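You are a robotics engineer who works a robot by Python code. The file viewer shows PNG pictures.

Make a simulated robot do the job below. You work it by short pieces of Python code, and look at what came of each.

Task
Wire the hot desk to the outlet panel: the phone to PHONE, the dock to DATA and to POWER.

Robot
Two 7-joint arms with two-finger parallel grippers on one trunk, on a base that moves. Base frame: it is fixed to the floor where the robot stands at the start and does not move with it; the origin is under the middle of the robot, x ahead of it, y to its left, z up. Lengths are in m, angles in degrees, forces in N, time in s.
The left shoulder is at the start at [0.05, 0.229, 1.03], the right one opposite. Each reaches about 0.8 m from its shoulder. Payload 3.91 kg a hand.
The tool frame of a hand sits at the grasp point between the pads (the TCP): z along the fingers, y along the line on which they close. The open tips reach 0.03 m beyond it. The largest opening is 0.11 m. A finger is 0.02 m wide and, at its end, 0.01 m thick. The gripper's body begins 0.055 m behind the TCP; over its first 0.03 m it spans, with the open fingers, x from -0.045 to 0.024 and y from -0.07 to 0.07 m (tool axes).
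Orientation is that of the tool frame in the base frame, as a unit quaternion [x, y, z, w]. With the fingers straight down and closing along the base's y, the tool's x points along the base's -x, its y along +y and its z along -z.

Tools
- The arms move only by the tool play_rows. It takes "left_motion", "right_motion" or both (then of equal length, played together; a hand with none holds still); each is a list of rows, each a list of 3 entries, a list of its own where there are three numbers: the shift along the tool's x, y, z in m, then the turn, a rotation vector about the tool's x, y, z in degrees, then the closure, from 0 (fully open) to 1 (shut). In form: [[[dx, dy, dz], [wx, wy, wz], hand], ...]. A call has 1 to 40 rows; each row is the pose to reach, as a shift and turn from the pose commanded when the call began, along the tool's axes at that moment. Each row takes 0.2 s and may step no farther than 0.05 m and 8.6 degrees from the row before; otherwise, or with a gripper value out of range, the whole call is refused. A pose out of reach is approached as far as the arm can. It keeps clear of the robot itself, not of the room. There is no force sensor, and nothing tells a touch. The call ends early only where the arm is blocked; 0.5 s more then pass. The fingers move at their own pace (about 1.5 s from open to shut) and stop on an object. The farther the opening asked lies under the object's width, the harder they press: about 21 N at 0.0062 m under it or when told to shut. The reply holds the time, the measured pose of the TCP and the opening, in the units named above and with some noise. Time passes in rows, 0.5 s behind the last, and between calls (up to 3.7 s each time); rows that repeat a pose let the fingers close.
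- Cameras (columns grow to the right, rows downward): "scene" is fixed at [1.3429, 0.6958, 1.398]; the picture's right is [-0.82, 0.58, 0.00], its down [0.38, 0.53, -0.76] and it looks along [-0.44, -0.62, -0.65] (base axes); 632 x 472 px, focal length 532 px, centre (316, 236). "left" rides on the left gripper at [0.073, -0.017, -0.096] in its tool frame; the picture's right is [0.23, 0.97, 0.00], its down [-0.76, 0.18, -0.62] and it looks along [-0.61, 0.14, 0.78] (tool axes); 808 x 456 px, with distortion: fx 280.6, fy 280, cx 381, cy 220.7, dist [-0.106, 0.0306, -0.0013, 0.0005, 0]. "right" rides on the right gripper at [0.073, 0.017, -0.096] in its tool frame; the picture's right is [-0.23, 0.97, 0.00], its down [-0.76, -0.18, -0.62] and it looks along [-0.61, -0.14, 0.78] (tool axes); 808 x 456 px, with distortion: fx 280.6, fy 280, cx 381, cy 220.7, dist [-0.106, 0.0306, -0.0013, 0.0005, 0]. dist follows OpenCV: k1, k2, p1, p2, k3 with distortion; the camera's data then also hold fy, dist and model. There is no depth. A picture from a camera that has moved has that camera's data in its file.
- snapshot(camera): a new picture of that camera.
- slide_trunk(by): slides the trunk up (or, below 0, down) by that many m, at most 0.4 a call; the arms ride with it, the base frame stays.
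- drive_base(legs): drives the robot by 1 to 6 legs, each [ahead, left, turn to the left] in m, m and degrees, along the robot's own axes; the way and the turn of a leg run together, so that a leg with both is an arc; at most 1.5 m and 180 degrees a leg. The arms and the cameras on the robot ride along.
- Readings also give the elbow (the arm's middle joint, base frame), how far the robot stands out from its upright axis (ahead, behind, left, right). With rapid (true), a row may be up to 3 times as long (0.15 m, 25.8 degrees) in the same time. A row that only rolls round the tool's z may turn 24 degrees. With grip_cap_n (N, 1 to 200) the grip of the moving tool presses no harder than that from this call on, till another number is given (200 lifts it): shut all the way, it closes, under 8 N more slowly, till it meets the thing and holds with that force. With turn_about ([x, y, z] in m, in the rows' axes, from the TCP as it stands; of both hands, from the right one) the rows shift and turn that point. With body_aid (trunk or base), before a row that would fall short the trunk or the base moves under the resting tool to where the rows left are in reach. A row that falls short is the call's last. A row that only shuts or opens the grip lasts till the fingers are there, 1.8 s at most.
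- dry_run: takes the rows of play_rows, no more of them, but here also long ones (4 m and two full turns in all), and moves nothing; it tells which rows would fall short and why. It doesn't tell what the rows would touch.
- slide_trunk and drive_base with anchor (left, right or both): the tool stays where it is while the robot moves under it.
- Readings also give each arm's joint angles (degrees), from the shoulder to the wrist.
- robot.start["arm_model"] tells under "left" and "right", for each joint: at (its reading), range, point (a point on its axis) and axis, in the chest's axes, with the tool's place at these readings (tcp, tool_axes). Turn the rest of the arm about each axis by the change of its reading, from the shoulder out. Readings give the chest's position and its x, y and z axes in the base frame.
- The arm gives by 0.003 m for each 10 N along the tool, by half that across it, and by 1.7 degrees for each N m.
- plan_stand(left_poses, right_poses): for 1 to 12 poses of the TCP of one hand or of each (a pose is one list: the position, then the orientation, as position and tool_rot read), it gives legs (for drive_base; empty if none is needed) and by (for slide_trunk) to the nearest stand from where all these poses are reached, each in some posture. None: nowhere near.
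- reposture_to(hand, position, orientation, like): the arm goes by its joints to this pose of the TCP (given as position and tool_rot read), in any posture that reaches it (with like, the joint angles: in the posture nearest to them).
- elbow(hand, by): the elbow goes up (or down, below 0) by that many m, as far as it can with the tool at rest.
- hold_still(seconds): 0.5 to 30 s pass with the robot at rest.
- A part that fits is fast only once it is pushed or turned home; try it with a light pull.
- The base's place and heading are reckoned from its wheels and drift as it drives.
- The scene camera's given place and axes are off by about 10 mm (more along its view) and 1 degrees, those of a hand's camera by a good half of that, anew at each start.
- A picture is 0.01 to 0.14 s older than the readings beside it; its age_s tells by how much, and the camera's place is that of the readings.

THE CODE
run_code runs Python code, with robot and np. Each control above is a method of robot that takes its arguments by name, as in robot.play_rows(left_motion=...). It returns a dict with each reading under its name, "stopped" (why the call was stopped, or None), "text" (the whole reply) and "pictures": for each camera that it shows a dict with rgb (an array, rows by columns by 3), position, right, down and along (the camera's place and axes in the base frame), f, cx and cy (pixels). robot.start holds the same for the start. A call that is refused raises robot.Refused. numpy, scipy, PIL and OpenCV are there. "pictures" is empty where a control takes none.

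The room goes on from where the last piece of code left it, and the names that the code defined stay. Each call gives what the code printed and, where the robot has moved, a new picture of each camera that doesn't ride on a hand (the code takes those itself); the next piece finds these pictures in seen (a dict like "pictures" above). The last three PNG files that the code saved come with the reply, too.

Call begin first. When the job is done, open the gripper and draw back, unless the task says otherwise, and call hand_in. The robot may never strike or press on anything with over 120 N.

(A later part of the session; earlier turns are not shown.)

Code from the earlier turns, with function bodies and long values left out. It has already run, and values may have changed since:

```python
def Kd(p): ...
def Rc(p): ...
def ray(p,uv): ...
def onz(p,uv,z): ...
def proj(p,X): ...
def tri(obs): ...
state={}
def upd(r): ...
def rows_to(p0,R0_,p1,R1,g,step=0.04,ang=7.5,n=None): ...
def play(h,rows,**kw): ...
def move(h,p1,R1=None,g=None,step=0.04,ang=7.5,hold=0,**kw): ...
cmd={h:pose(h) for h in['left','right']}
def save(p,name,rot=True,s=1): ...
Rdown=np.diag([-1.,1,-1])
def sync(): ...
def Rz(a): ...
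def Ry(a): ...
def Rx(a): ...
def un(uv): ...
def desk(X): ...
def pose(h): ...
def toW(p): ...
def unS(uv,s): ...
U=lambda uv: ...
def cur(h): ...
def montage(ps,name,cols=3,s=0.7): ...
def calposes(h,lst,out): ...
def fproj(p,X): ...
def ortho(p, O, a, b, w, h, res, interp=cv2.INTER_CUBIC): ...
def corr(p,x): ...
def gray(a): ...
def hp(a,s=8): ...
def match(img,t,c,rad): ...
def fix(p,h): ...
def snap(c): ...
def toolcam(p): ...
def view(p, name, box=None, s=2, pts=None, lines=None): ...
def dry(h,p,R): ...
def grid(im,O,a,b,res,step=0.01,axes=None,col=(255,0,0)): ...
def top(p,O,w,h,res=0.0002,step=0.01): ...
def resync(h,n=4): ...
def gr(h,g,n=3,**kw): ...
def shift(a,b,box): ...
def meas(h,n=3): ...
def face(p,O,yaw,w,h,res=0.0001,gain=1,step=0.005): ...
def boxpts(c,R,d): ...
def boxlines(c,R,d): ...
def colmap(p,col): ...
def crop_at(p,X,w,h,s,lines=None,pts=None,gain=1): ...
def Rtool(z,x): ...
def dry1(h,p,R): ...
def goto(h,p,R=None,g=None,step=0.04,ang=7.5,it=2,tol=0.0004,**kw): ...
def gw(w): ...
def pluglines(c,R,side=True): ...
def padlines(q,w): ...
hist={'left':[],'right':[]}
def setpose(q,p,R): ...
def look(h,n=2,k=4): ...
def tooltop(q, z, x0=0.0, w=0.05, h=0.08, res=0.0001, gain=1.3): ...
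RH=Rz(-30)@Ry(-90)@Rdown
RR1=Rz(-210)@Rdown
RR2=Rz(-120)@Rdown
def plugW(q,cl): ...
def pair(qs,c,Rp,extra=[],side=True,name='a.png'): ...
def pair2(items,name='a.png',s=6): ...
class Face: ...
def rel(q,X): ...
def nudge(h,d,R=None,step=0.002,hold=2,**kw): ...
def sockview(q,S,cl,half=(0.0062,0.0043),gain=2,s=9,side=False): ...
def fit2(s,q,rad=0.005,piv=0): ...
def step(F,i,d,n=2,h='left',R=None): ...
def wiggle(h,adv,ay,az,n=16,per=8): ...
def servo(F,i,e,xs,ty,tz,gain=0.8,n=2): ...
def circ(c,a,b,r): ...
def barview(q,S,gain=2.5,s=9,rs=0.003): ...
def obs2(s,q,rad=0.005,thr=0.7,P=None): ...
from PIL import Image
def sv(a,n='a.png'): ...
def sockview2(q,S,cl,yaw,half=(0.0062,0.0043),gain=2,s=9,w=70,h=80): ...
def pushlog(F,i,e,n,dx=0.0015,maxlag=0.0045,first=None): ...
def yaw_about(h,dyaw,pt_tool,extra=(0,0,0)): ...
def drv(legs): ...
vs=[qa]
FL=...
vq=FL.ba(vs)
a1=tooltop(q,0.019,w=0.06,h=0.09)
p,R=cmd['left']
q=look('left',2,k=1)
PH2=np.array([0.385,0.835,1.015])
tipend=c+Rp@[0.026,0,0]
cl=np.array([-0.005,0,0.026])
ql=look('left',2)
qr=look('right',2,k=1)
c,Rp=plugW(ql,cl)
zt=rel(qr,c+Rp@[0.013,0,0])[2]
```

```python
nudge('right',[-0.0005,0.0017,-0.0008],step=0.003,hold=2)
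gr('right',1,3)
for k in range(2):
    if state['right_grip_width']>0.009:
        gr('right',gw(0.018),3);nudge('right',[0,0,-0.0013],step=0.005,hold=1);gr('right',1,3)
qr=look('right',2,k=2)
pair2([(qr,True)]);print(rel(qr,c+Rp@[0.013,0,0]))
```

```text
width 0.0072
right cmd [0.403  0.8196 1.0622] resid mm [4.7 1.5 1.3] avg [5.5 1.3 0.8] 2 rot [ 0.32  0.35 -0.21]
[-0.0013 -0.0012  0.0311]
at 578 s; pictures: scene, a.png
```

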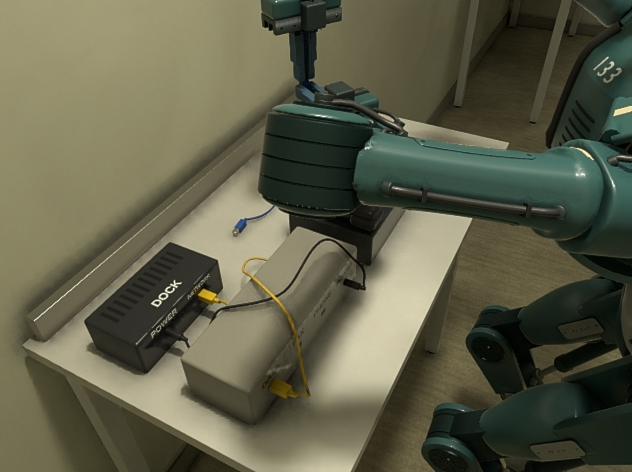

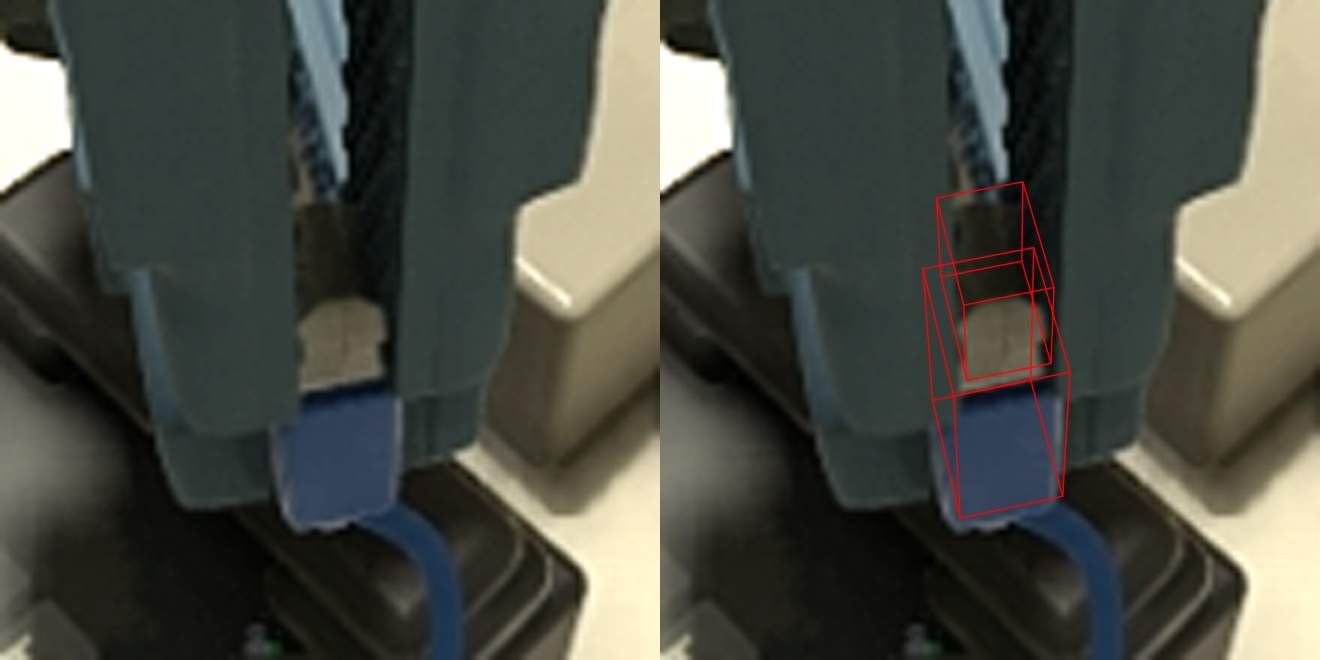

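```python
gr('left',gw(0.032),4)
move('right',cmd['right'][0],RR2,ang=6,hold=0)
move('right',cmd['right'][0]+RH@np.array([0.0005,0,-0.003]),RR2,step=0.003,hold=2)
cl=np.array([-0.0045,0,0.023])
ql=look('left',2);qr=look('right',2,k=1)
c,Rp=plugW(ql,cl)
pair2([(ql,False),(qr,False)])
sv(tooltop(ql,cl[2]-0.0055,w=0.06,h=0.08),'b.png')
print(state['right_grip_width'])
```

```text
width 0.0321
left cmd [0.385 0.835 1.015] resid mm [ 0.2  0.9 -1.1] avg [ 0.2  0.9 -1.1] 1 rot [ 0.38  0.04 -0.01]
right cmd [0.4004 0.8211 1.0617] resid mm [2.6 1.5 1.5] avg [2.6 1.5 1.5] 1 rot [-0.02  0.42 -0.54]
0.0072
at 583 s; pictures: scene, a.png, b.png
```

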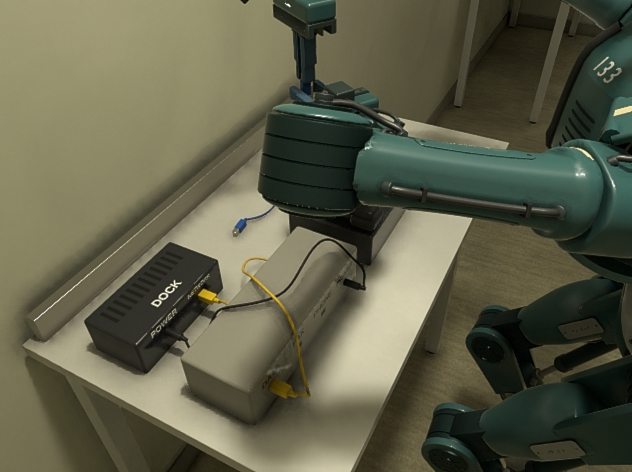

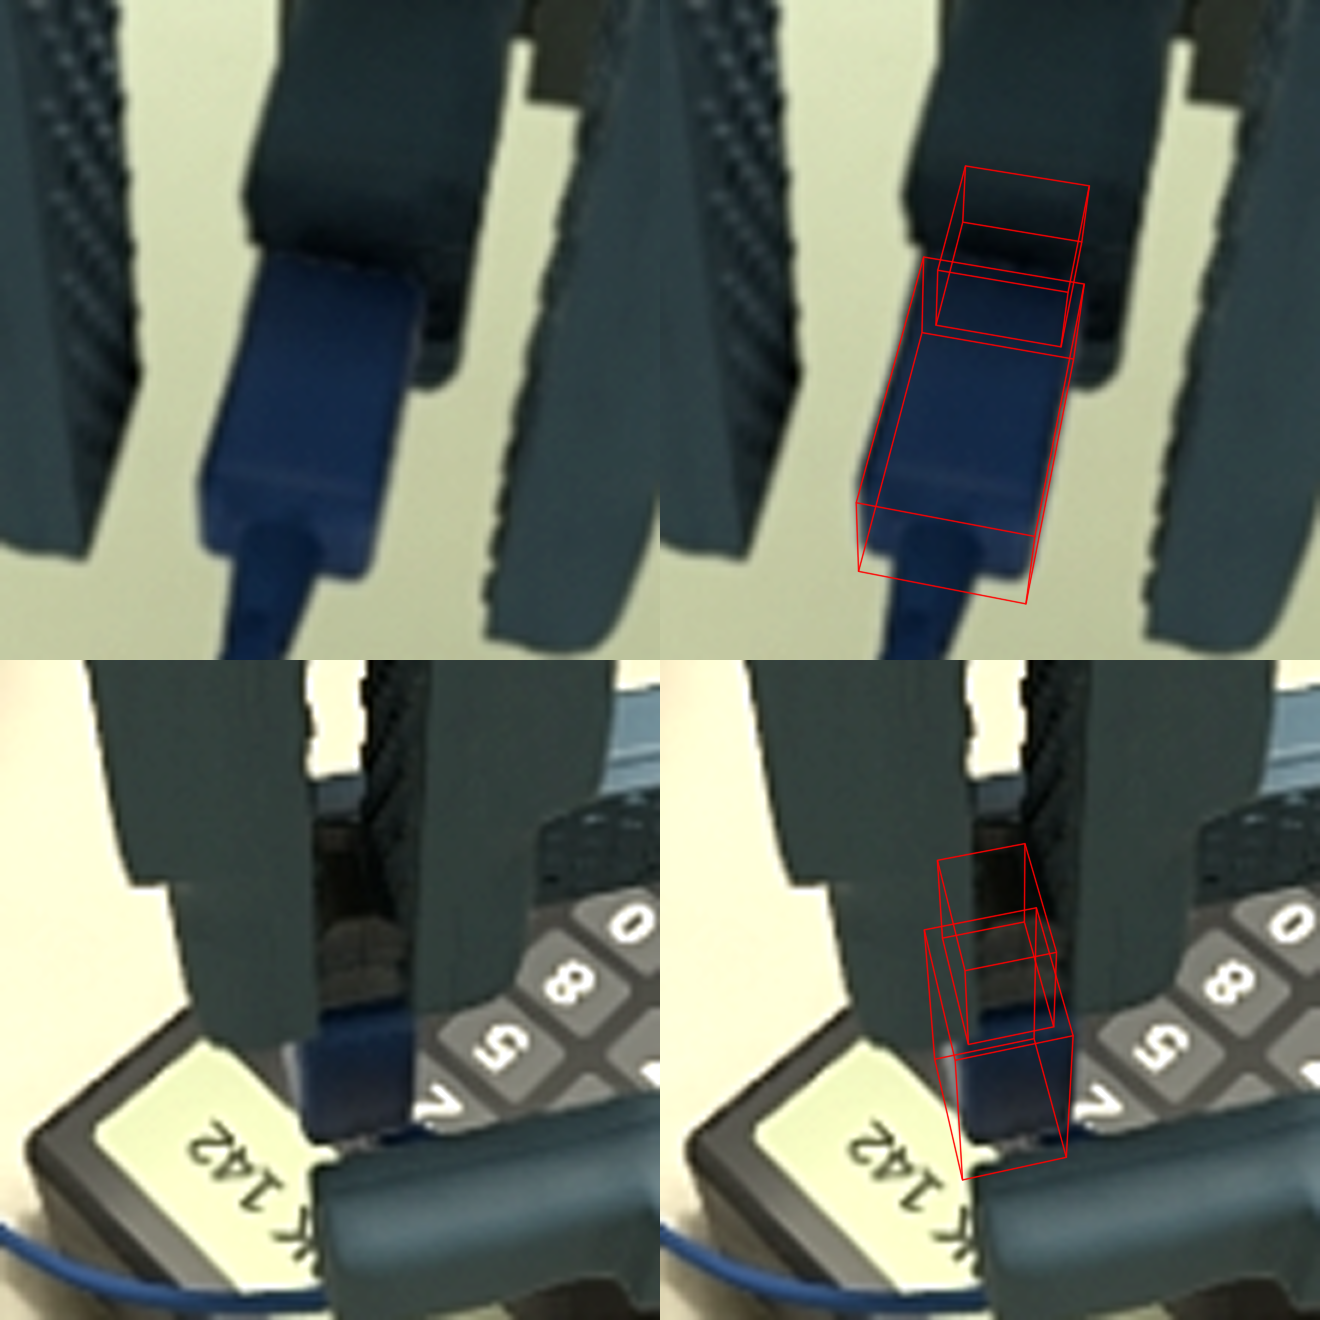

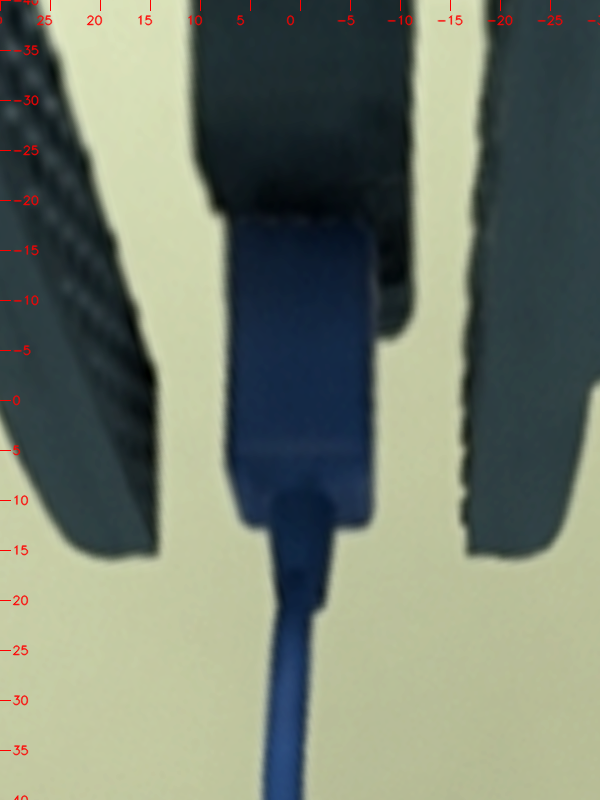

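```python
move('right',cmd['right'][0]+RH@np.array([0.0007,-0.0005,0.0]),RR2,step=0.003,hold=2)
gr('left',1,3)
gr('right',gw(0.03),3)
pr=cmd['right'][0].copy()
move('right',pr+[0,0,0.035],step=0.01,hold=3)
ql=look('left',3);qa=look('right',3,k=3)
cl=np.array([-0.0046,0.0,0.0225])
c,Rp=plugW(ql,cl)
ex=padlines(ql,0.0143)
Image.fromarray(np.vstack([np.hstack([crop_at(q_,c+Rp@[0.005,0,0],90,80,7,gain=1.5),crop_at(q_,c+Rp@[0.005,0,0],90,80,7,pluglines(c,Rp,False)+ex,gain=1.5)]) for q_ in (ql,qa)])).save('a.png')
sv(tooltop(ql,cl[2]-0.004,w=0.06,h=0.08),'b.png')
```

```text
width 0.0142
width 0.0302
left cmd [0.385 0.835 1.015] resid mm [ 0.2  0.9 -1.1] avg [ 0.2  0.9 -1.1] 1 rot [ 0.38  0.04 -0.01]
right cmd [0.4002 0.8207 1.096 ] resid mm [3.4 1.6 1.5] avg [3.  1.6 1.5] 2 rot [ 0.35  0.72 -0.58]
at 588 s; pictures: scene, a.png, b.png
```

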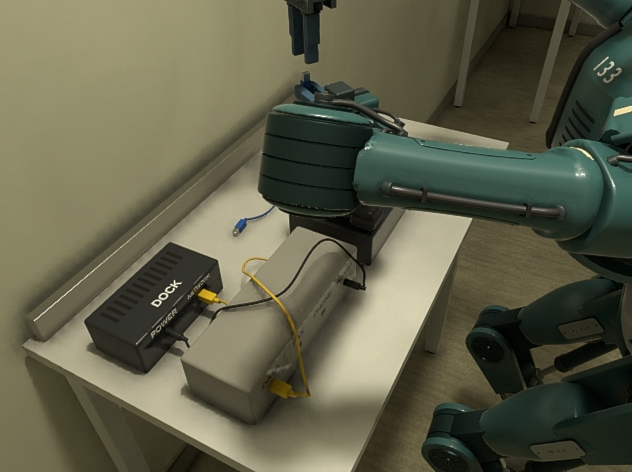

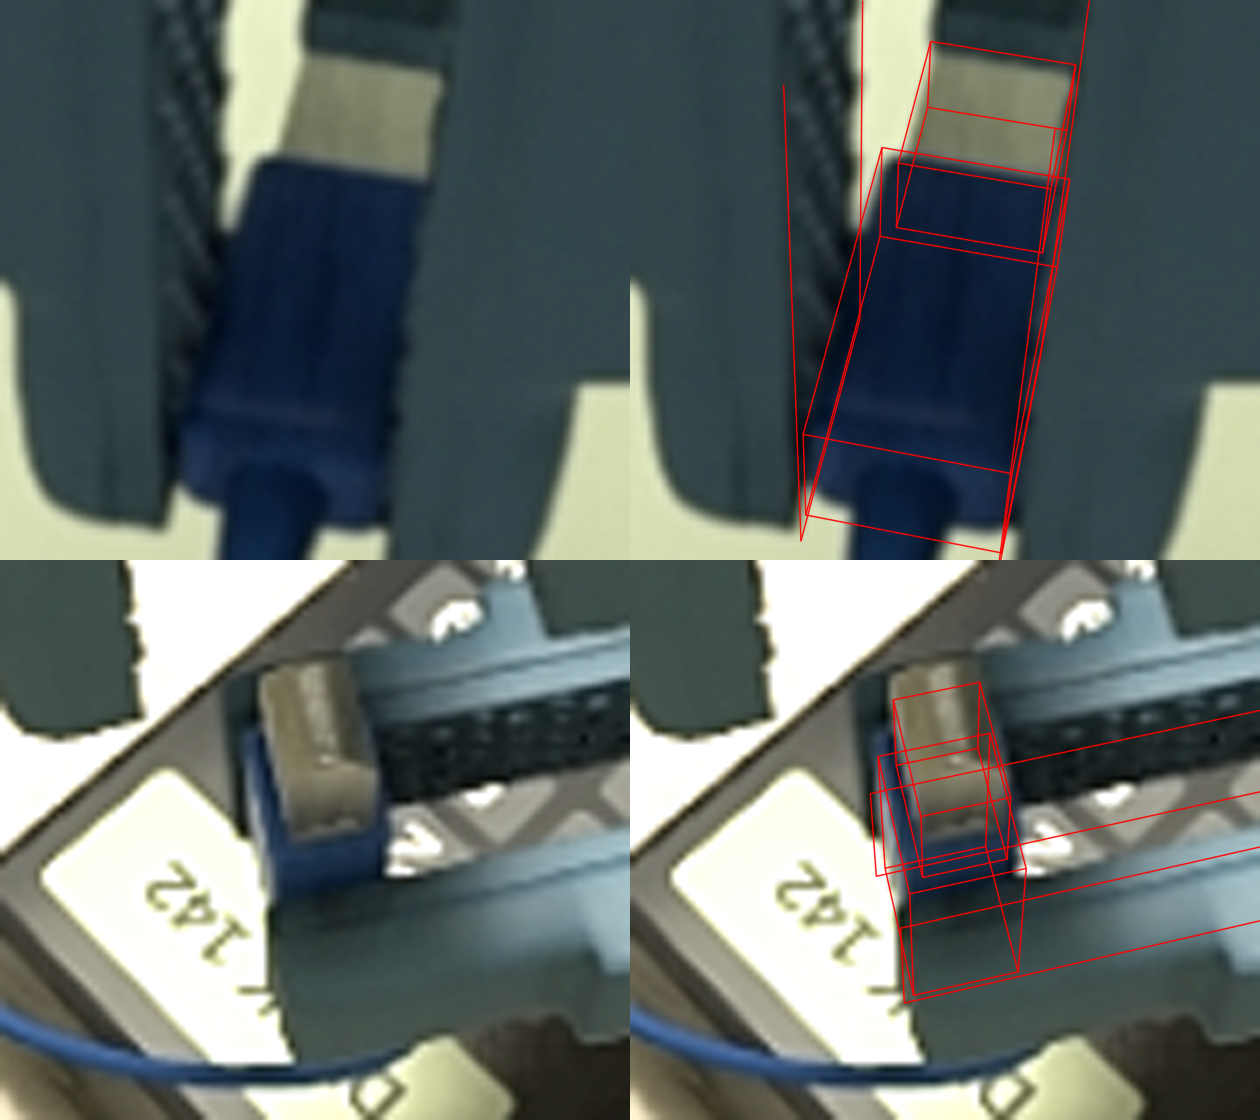

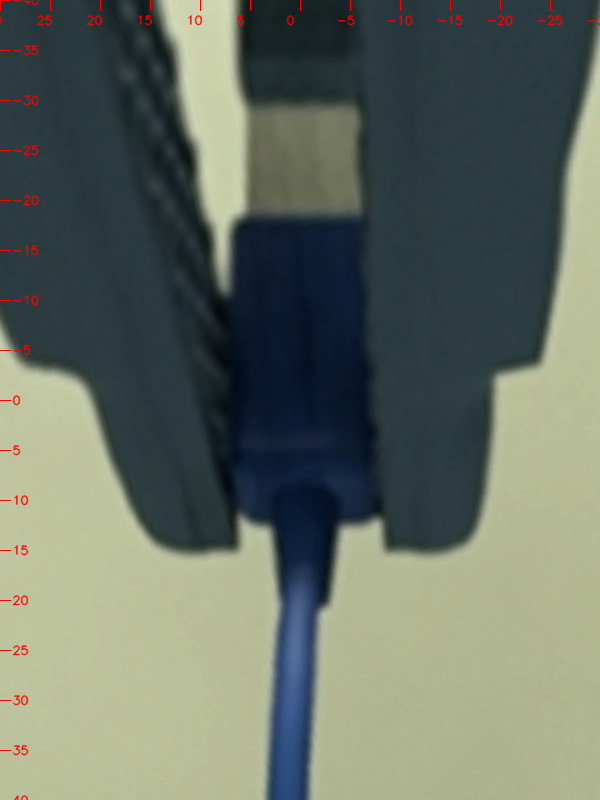

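```python
cl=np.array([-0.0056,-0.0003,0.0230]);TIPL=cl+[-0.026,0,0]
cmd['right']=(cmd['right'][0]+[0.0028,0.0012,0.001],cmd['right'][1]);hist['right'].clear()
move('right',cmd['right'][0]+[0,0,0.04],step=0.02)
move('right',[0.36,0.47,1.10],Rz(-215)@Rdown,step=0.03)
RI=Rz(1.5)@Rdown
print(dry1('left',[0.2,0.68,0.93],RI))
move('left',[0.34,0.71,0.99],Rz(-15)@Ry(-40)@Rdown,step=0.008,ang=5)
move('left',[0.22,0.68,0.93],RI,step=0.008,ang=5,hold=1)
qr=look('right',2);sv(qr['rgb'],'r.png')
ql=look('left',2);sv(ql['rgb'],'l.png')
print(state['left_grip_width'],state['left_joint angles'])
```

```text
every row is in reach
right cmd [0.36 0.47 1.1 ] resid mm [-3.1  2.   1.3] avg [-3.1  2.   1.3] 1 rot [ 0.4   0.35 -0.55]
left cmd [0.22 0.68 0.93] resid mm [-0.2  0.4 -1.8] avg [-0.2  0.4 -1.8] 1 rot [ 0.34  0.13 -0.11]
0.0141 [108.3, -6.5, -103.6, 90.2, 108.8, -75.3, 93.5]
at 600 s; pictures: scene, r.png, l.png
```

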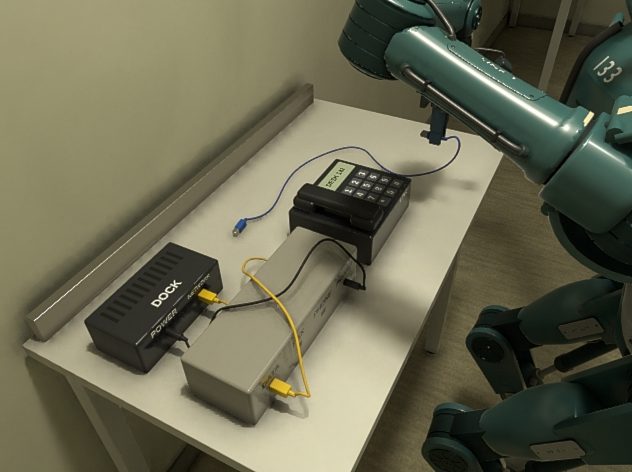

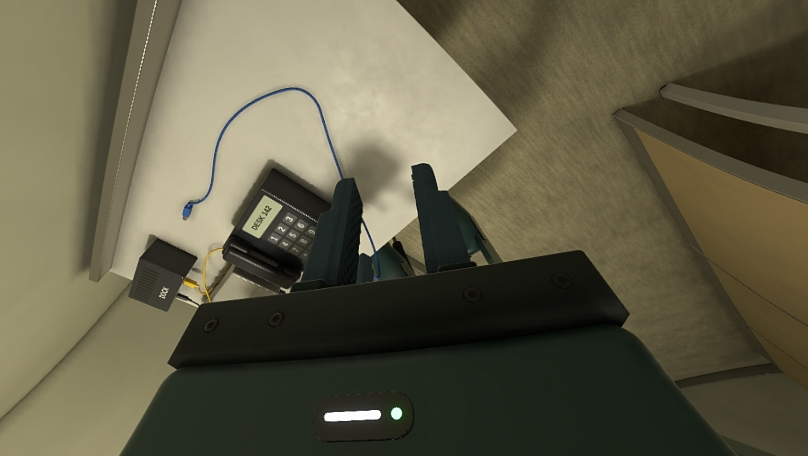

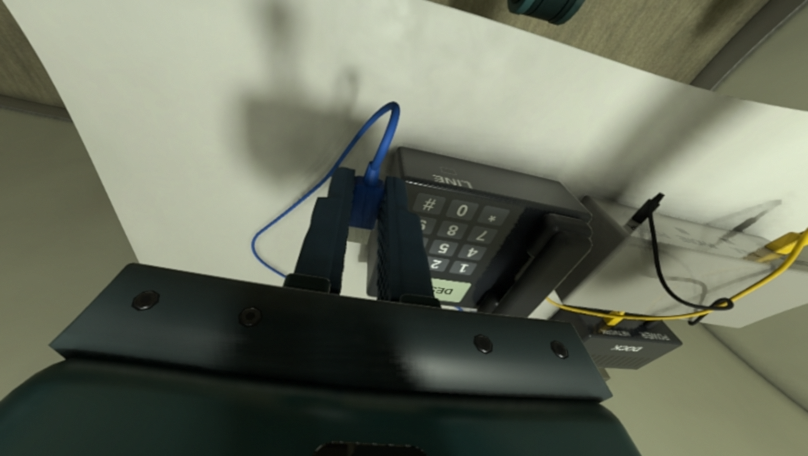

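```python
nL=Rz(1.5)@np.array([1.,0,0])
S=FL.W[0]
pI=S-RI@TIPL-0.018*nL;print(pI)
move('left',[0.185,0.70,0.85],RI,step=0.008)
move('left',pI+[-0.003,0,0.0],RI,step=0.008)
move('left',pI,RI,step=0.004,hold=2)
ql=look('left',3,k=1);sv(ql['rgb'],'l.png')
RB3=Rz(1.5)@Rx(15)@Rz(-270)@Rdown
print(dry1('right',[0.435,0.745,0.83],RB3))
move('right',[0.435,0.70,0.95],RB3,g=1.0,step=0.03,ang=6,hold=2)
qr=look('right',2,k=1);sv(qr['rgb'],'r.png')
sv(top(qr,np.array([0.42,0.76,0.826]),0.2,0.12,0.0002,0.01),'a.png')
print(state['right_joint angles'],state['left_joint angles'])
```

```text
[0.1936 0.7565 0.8241]
left cmd [0.1936 0.7565 0.8241] resid mm [-1.   0.4 -2. ] avg [-1.   0.4 -2. ] 1 rot [ 0.27  0.1  -0.13]
every row is in reach
right cmd [0.435 0.7   0.95 ] resid mm [-0.5 -1.5  2.7] avg [-0.5 -1.5  2.7] 1 rot [ 0.19  0.35 -0.42]
[110.9, 21.1, -120.2, 69.3, -50.3, 68.5, 125.1] [102.8, 1.8, -117.2, 107.4, 95.3, -61.2, 102.6]
at 608 s; pictures: scene, l.png, r.png, a.png
```

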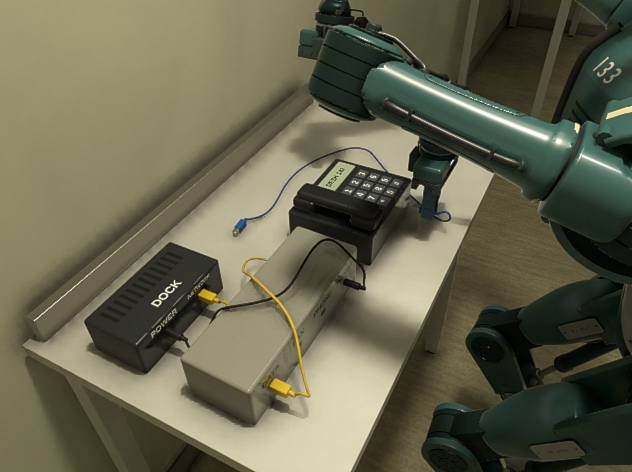

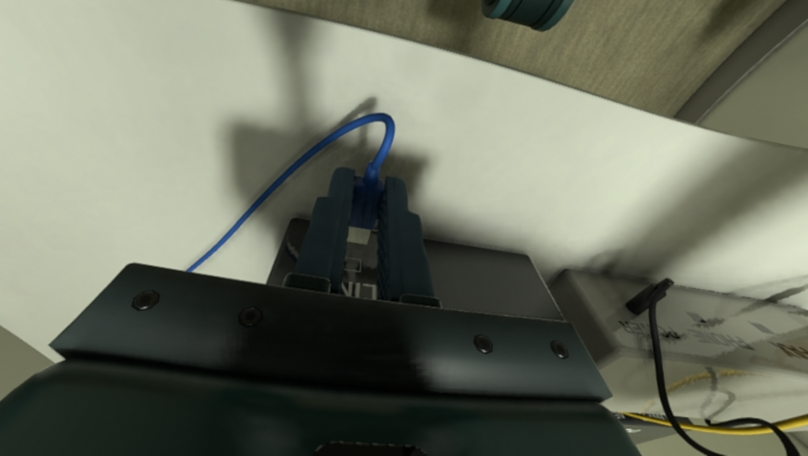

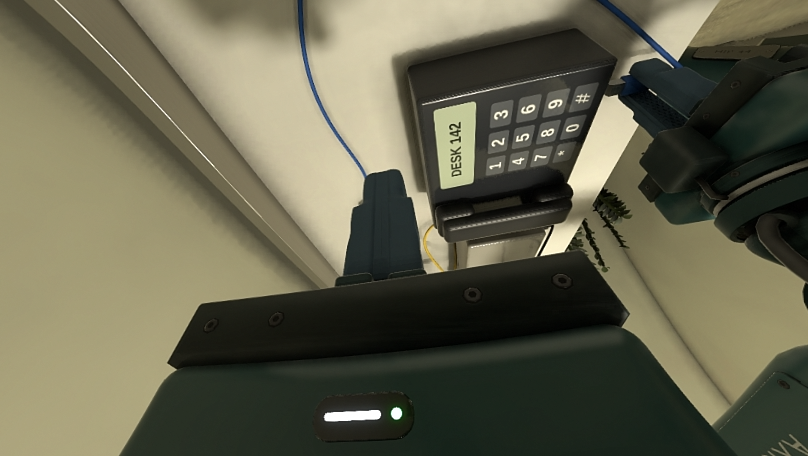

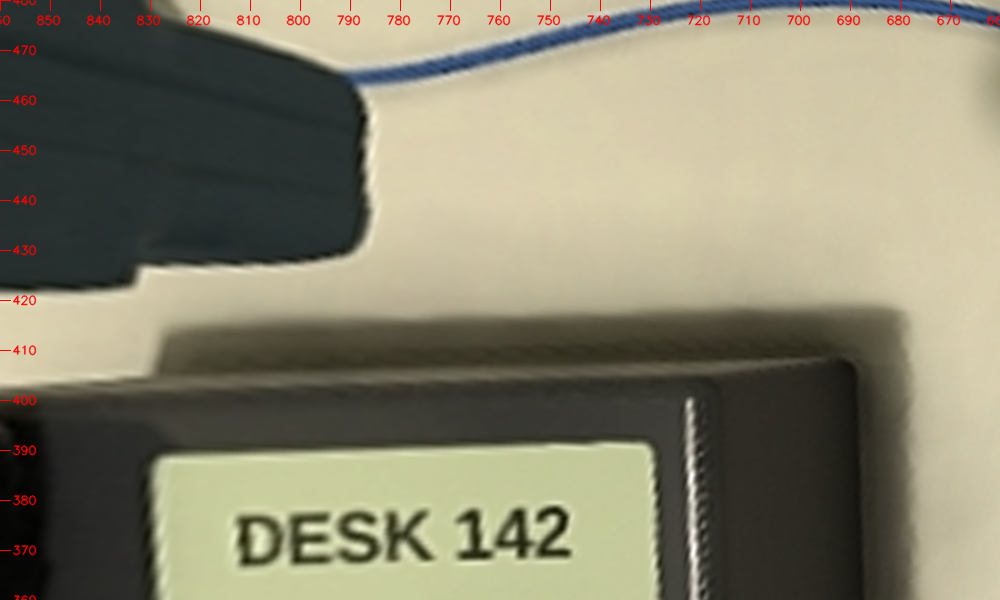

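```python
move('right',[0.428,0.745,0.86],RB3,step=0.012,hold=0)
move('right',[0.426,0.752,0.831],RB3,step=0.005,hold=2)
qr=look('right',2,k=1);sv(qr['rgb'],'r.png')
sv(top(qr,np.array([0.41,0.76,0.820]),0.1,0.08,0.0001,0.005),'b.png')
l0=look('left',3)
FL.skip=(1,3)
q=fit2(FL,l0,rad=0.005,piv=0)
e=rel(q,FL.W[0])-TIPL;print(e*1000)
sv(sockview2(q,FL.W[0],cl,1.5,half=(0.0068,0.005),h=100),'a.png')
```

```text
right cmd [0.426 0.752 0.831] resid mm [-0.7  2.2 -1.1] avg [-0.7  2.2 -1.1] 1 rot [ 0.22  0.42 -0.4 ]
left cmd [0.1936 0.7565 0.8241] resid mm [-1.1  0.3 -2. ] avg [-1.1  0.3 -2. ] 1 rot [ 0.27  0.09 -0.13]
 fit2 [2] rms 0.00 object shift mm [-0.26 -0.83 -0.46] object yaw 0.00
[-18.8046  -1.1628  -1.575 ]
at 612 s; pictures: scene, r.png, b.png, a.png
```

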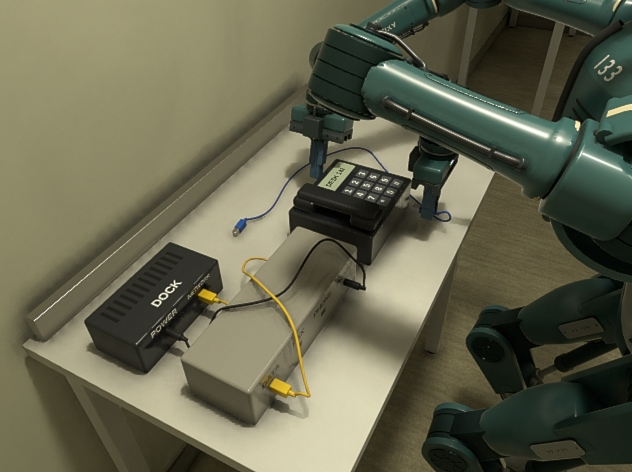

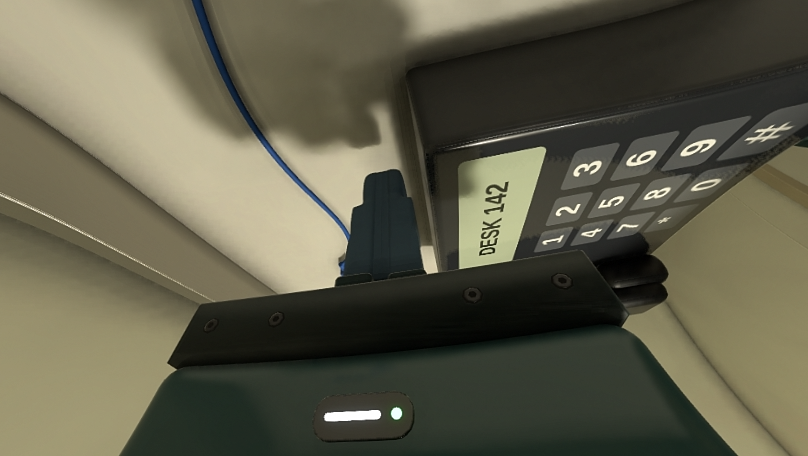

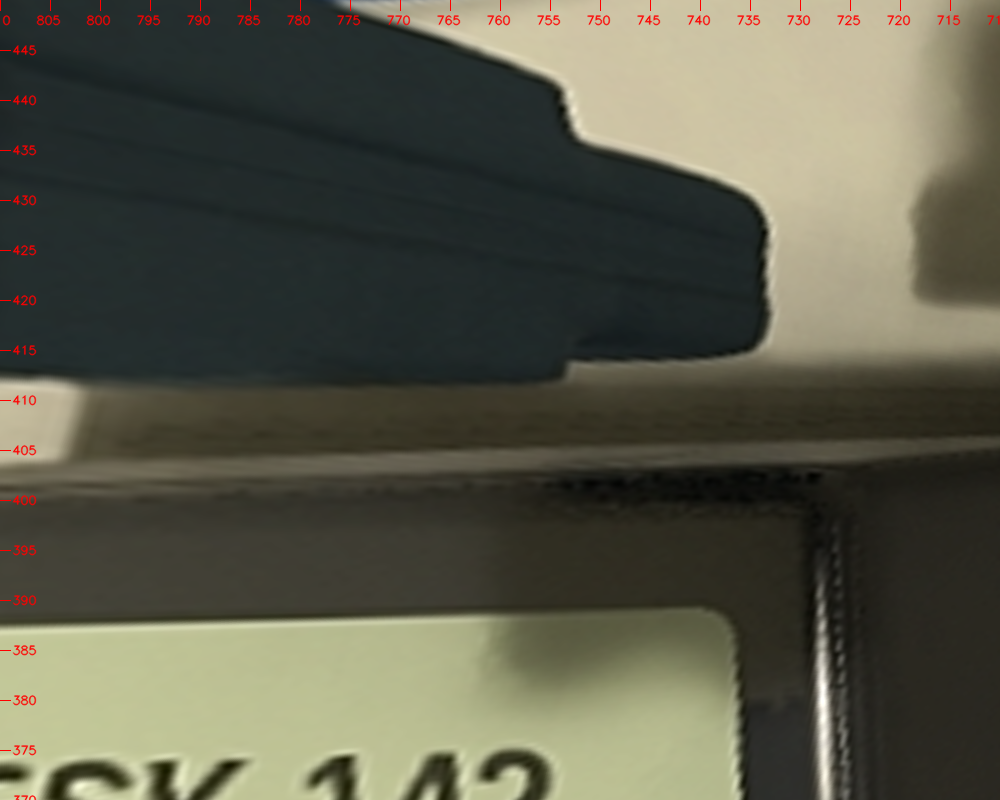

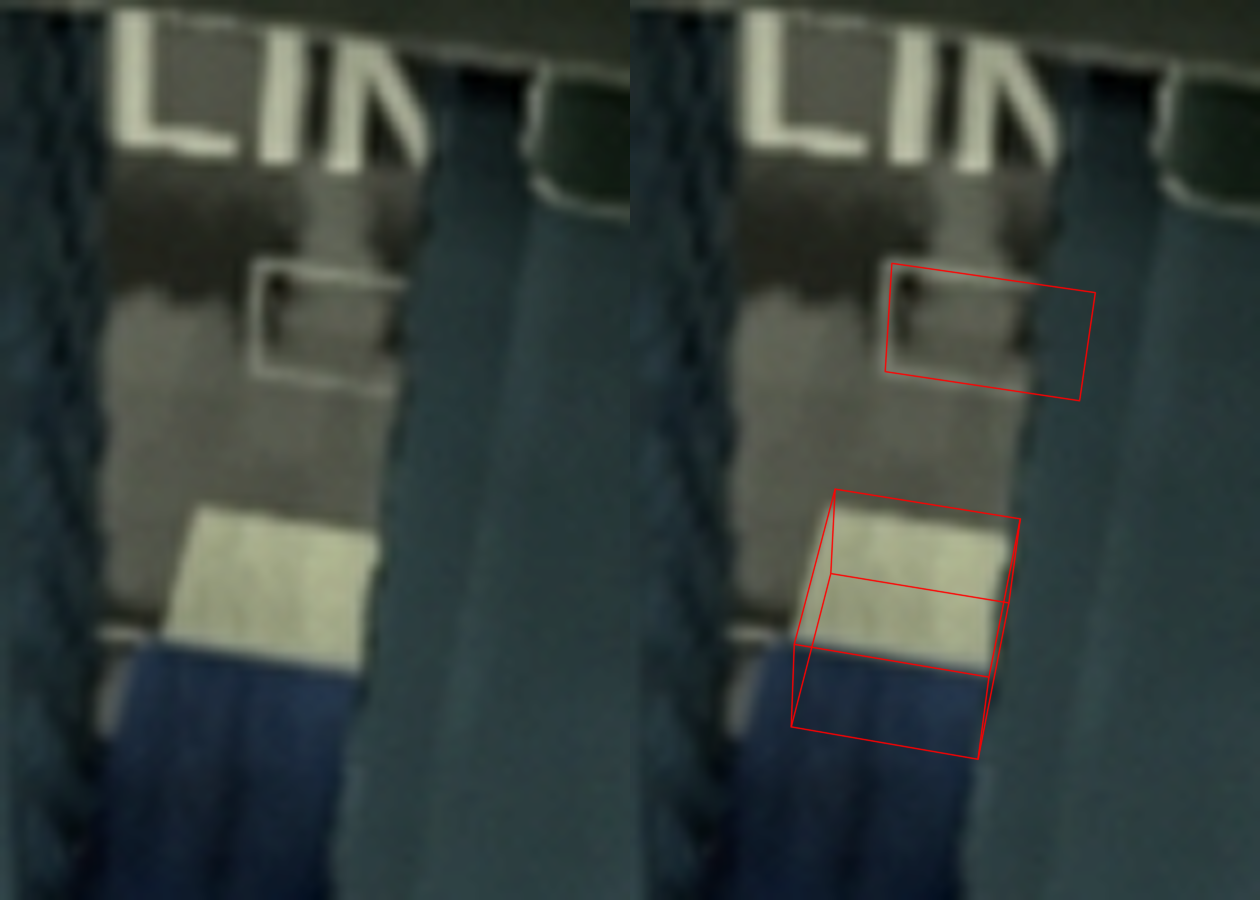

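```python
sv(np.vstack([face(q_,np.array([0.2419,0.81,0.795]),1.5,0.22,0.085,0.0002,gain=1.8,step=0.01) for q_ in (vq[2],vq[3],q)]),'a.png')
move('right',cmd['right'][0]-0.0085*nL,step=0.003,hold=2)
qr=look('right',2,k=1)
sv(top(qr,np.array([0.41,0.76,0.820]),0.1,0.08,0.0001,0.005),'b.png')
l1=look('left',3)
print(shift(l0,l1,(500,240,560,300)))
```

```text
right cmd [0.4175 0.7518 0.831 ] resid mm [0.8 1.8 0.9] avg [0.8 1.8 0.9] 1 rot [ 0.19  0.19 -0.38]
left cmd [0.1936 0.7565 0.8241] resid mm [-0.9  0.3 -2. ] avg [-0.9  0.3 -2. ] 1 rot [ 0.27  0.1  -0.13]
(array([ 0.749 , -0.0864], dtype=float32), 0.988)
at 613 s; pictures: scene, a.png, b.png
```

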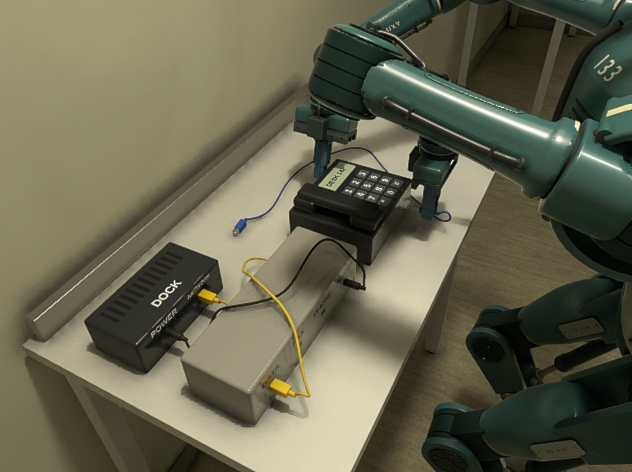

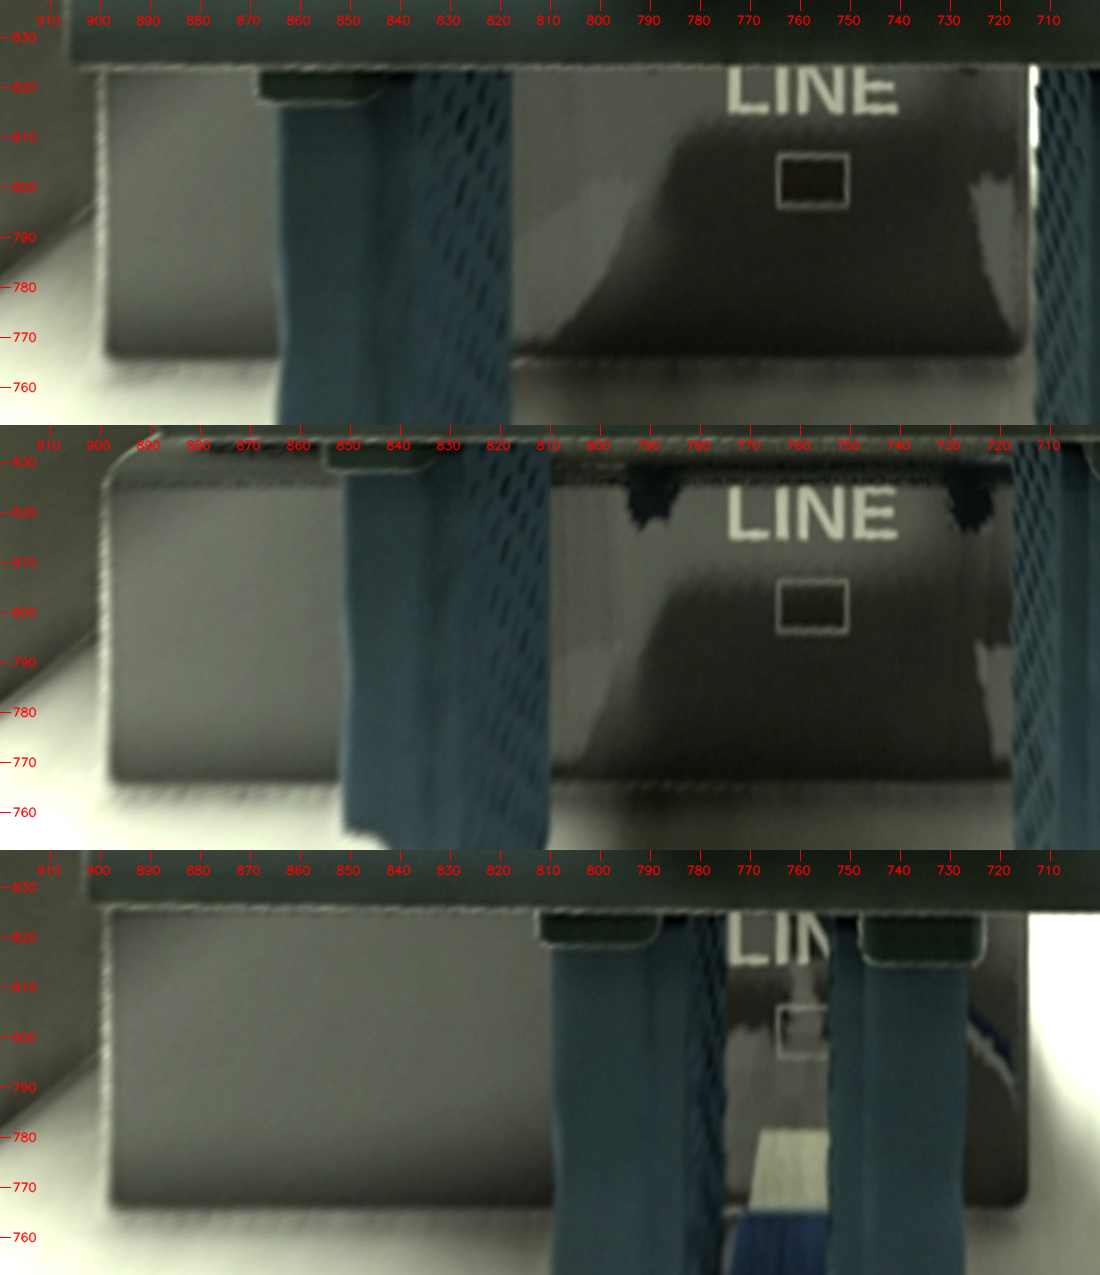

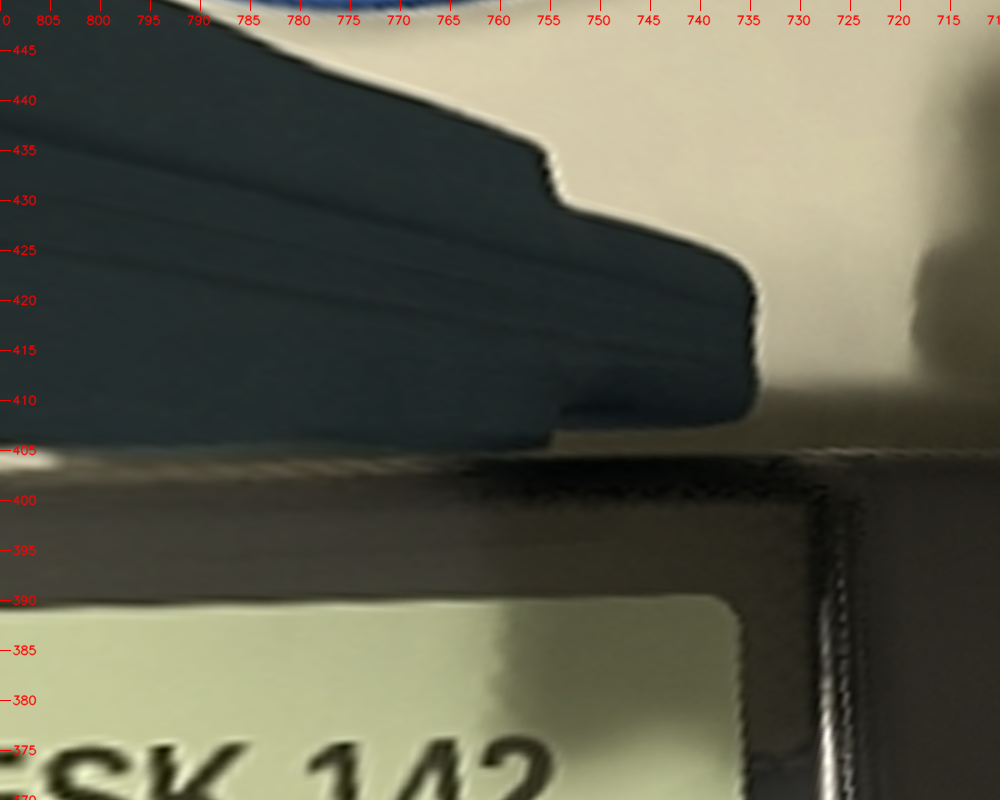

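```python
FL0=FL
FL=Face(vq[3],[0.2432,0.7575,0.80],1.5,[(None,0.7575,0.8011,0.017,0.013),(None,0.770,0.819,0.011,0.012),(None,0.7608,0.8185,0.011,0.012),(None,0.7445,0.819,0.011,0.014),
   (None,0.897,0.768,0.012,0.012),(vq[2],0.7165,0.768,0.009,0.010)])
FL.skip=()
vq2=FL.ba(vs)
print(FL.W)
FL.skip=(0,3)
for l_ in (l0,l1):
    q=fit2(FL,l_,rad=0.005,piv=0);e=rel(q,FL.W[0])-TIPL;print(e*1000)
```

```text
nobs [6, 3, 6, 5, 5, 5] rms 0.0790366029805249 dX 7.41039620559249e-05 yaw 1.1943852600164986
[[0.2433 0.7575 0.801 ]
 [0.243  0.77   0.8189]
 [0.2432 0.7608 0.8183]
 [0.2435 0.7445 0.819 ]
 [0.2403 0.8983 0.7669]
 [0.2441 0.716  0.7679]]
 fit2 [1, 2, 4, 5] rms 0.06 object shift mm [-0.08 -0.77 -0.6 ] object yaw -0.06
[-19.0678  -1.1463  -1.3025]
 fit2 [1, 2, 4, 5] rms 0.03 object shift mm [-1.02 -0.47 -0.65] object yaw -0.33
[-18.0156  -0.7414  -1.255 ]
at 613 s; pictures: none, as the robot has not moved
```

```python
RI=Rz(1.3)@Rdown
q,e=step(FL,0,[-0.006,e[1],e[2]],R=RI)
q,e=servo(FL,0,e,[-0.007,-0.0035,-0.0012],0.0,0.0001,gain=0.7)
sv(sockview2(q,FL.W[0],cl,1.5,half=(0.0070,0.005),h=100),'a.png')
```

```text
left cmd [0.1996 0.7559 0.8254] resid mm [ 0.4  0.6 -2. ] avg [-0.3  0.4 -2. ] 2 rot [0.36 0.14 0.08]
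 fit2 [2, 4, 5] rms 0.03 object shift mm [-1.68 -0.27  0.09] object yaw -0.22
   socket - tip (tool) mm [-10.73   0.03  -0.79]
left cmd [0.2034 0.756  0.826 ] resid mm [ 0.1  0.7 -1.1] avg [-0.1  0.5 -1.7] 3 rot [0.29 0.1  0.11]
 fit2 [2, 4, 5] rms 0.03 object shift mm [-1.26  0.13 -0.88] object yaw -0.24
   socket - tip (tool) mm [-7.24  0.31  1.17]
left cmd [0.2071 0.7563 0.8253] resid mm [ 0.   1.1 -1.2] avg [-0.1  0.7 -1.6] 4 rot [0.34 0.02 0.12]
 fit2 [2, 4, 5] rms 0.07 object shift mm [-0.91  0.21 -0.2 ] object yaw -0.22
   socket - tip (tool) mm [-3.81 -0.   -0.13]
left cmd [0.2097 0.7564 0.8254] resid mm [ 0.7  1.5 -0.3] avg [ 0.3  1.  -1.2] 4 rot [0.41 0.09 0.03]
 fit2 [2, 4, 5] rms 0.05 object shift mm [-0.69  0.15 -1.04] object yaw -0.31
   socket - tip (tool) mm [-1.03 -0.29  1.23]
at 617 s; pictures: scene, a.png
```

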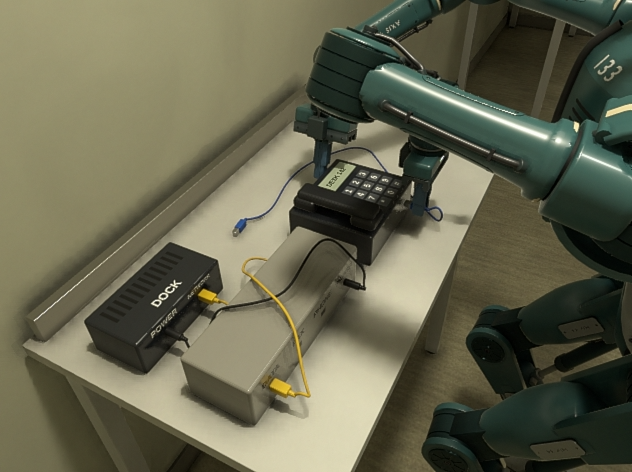

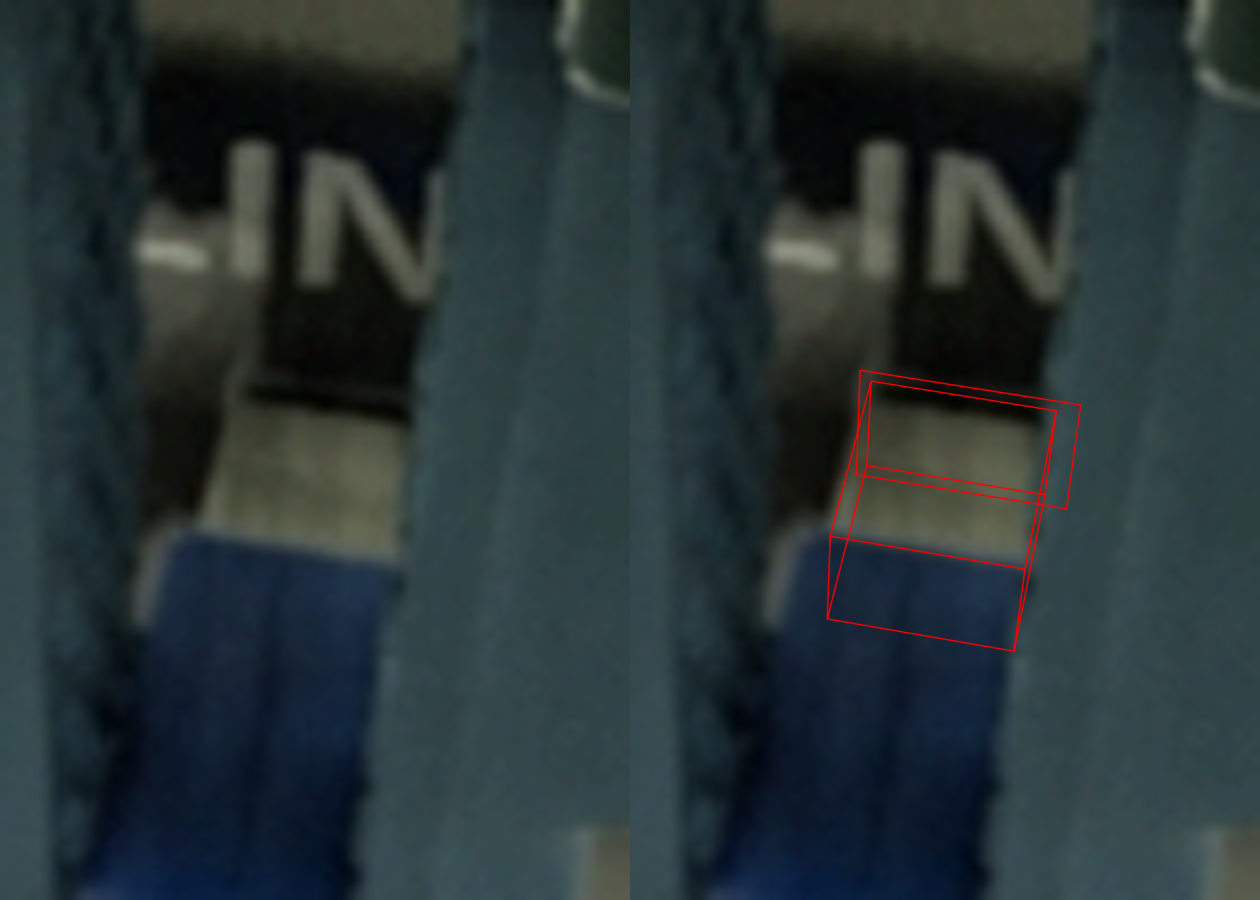

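```python
for k in range(3):
    if abs(e[2]-0.0001)<0.0004 and abs(e[1])<0.0004: break
    q,e=step(FL,0,[0,0.6*e[1],0.6*(e[2]-0.0001)])
if abs(e[2]-0.0001)<0.0005 and abs(e[1])<0.0005:
    q,e=pushlog(FL,0,e,5,maxlag=0.003)
sv(sockview2(q,FL.W[0],cl,1.5,half=(0.0070,0.005),h=100),'a.png')
```

```text
left cmd [0.2097 0.7562 0.8248] resid mm [ 0.1  0.7 -1.2] avg [ 0.2  1.  -1. ] 4 rot [0.27 0.19 0.18]
 fit2 [2, 4, 5] rms 0.05 object shift mm [-0.83  0.04 -0.48] object yaw -0.17
   socket - tip (tool) mm [-0.94 -0.3   0.21]
cmd 1.5 e [-0.08 -0.75  0.07] lost 0.6 res(tool) [0.7 1.9 0.4] w 0.0141 ms 0.04 object shift mm [-0.42 -0.28 -0.3 ] object yaw -0.21
cmd 3.0 e [ 2.05 -0.19  0.08] lost 0.0 res(tool) [-0.2  1.9 -0.1] w 0.0141 ms 0.06 object shift mm [-0.99  0.38 -0.09] object yaw -0.21
cmd 4.5 e [ 3.49 -0.2  -0.63] lost 0.1 res(tool) [-0.3  1.8  1.9] w 0.0141 ms 0.01 object shift mm [-1.24  0.4   0.19] object yaw -0.34
cmd 6.0 e [ 3.81 -0.27 -0.54] lost 1.3 res(tool) [0.3 1.4 1.4] w 0.0141 ms 0.04 object shift mm [-0.41  0.5  -0.01] object yaw -0.19
cmd 7.5 e [ 4.89 -0.23 -0.39] lost 1.7 res(tool) [0.4 2.  1.1] w 0.0141 ms 0.02 object shift mm [ 0.    0.65 -0.19] object yaw -0.21
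at 621 s; pictures: scene, a.png
```

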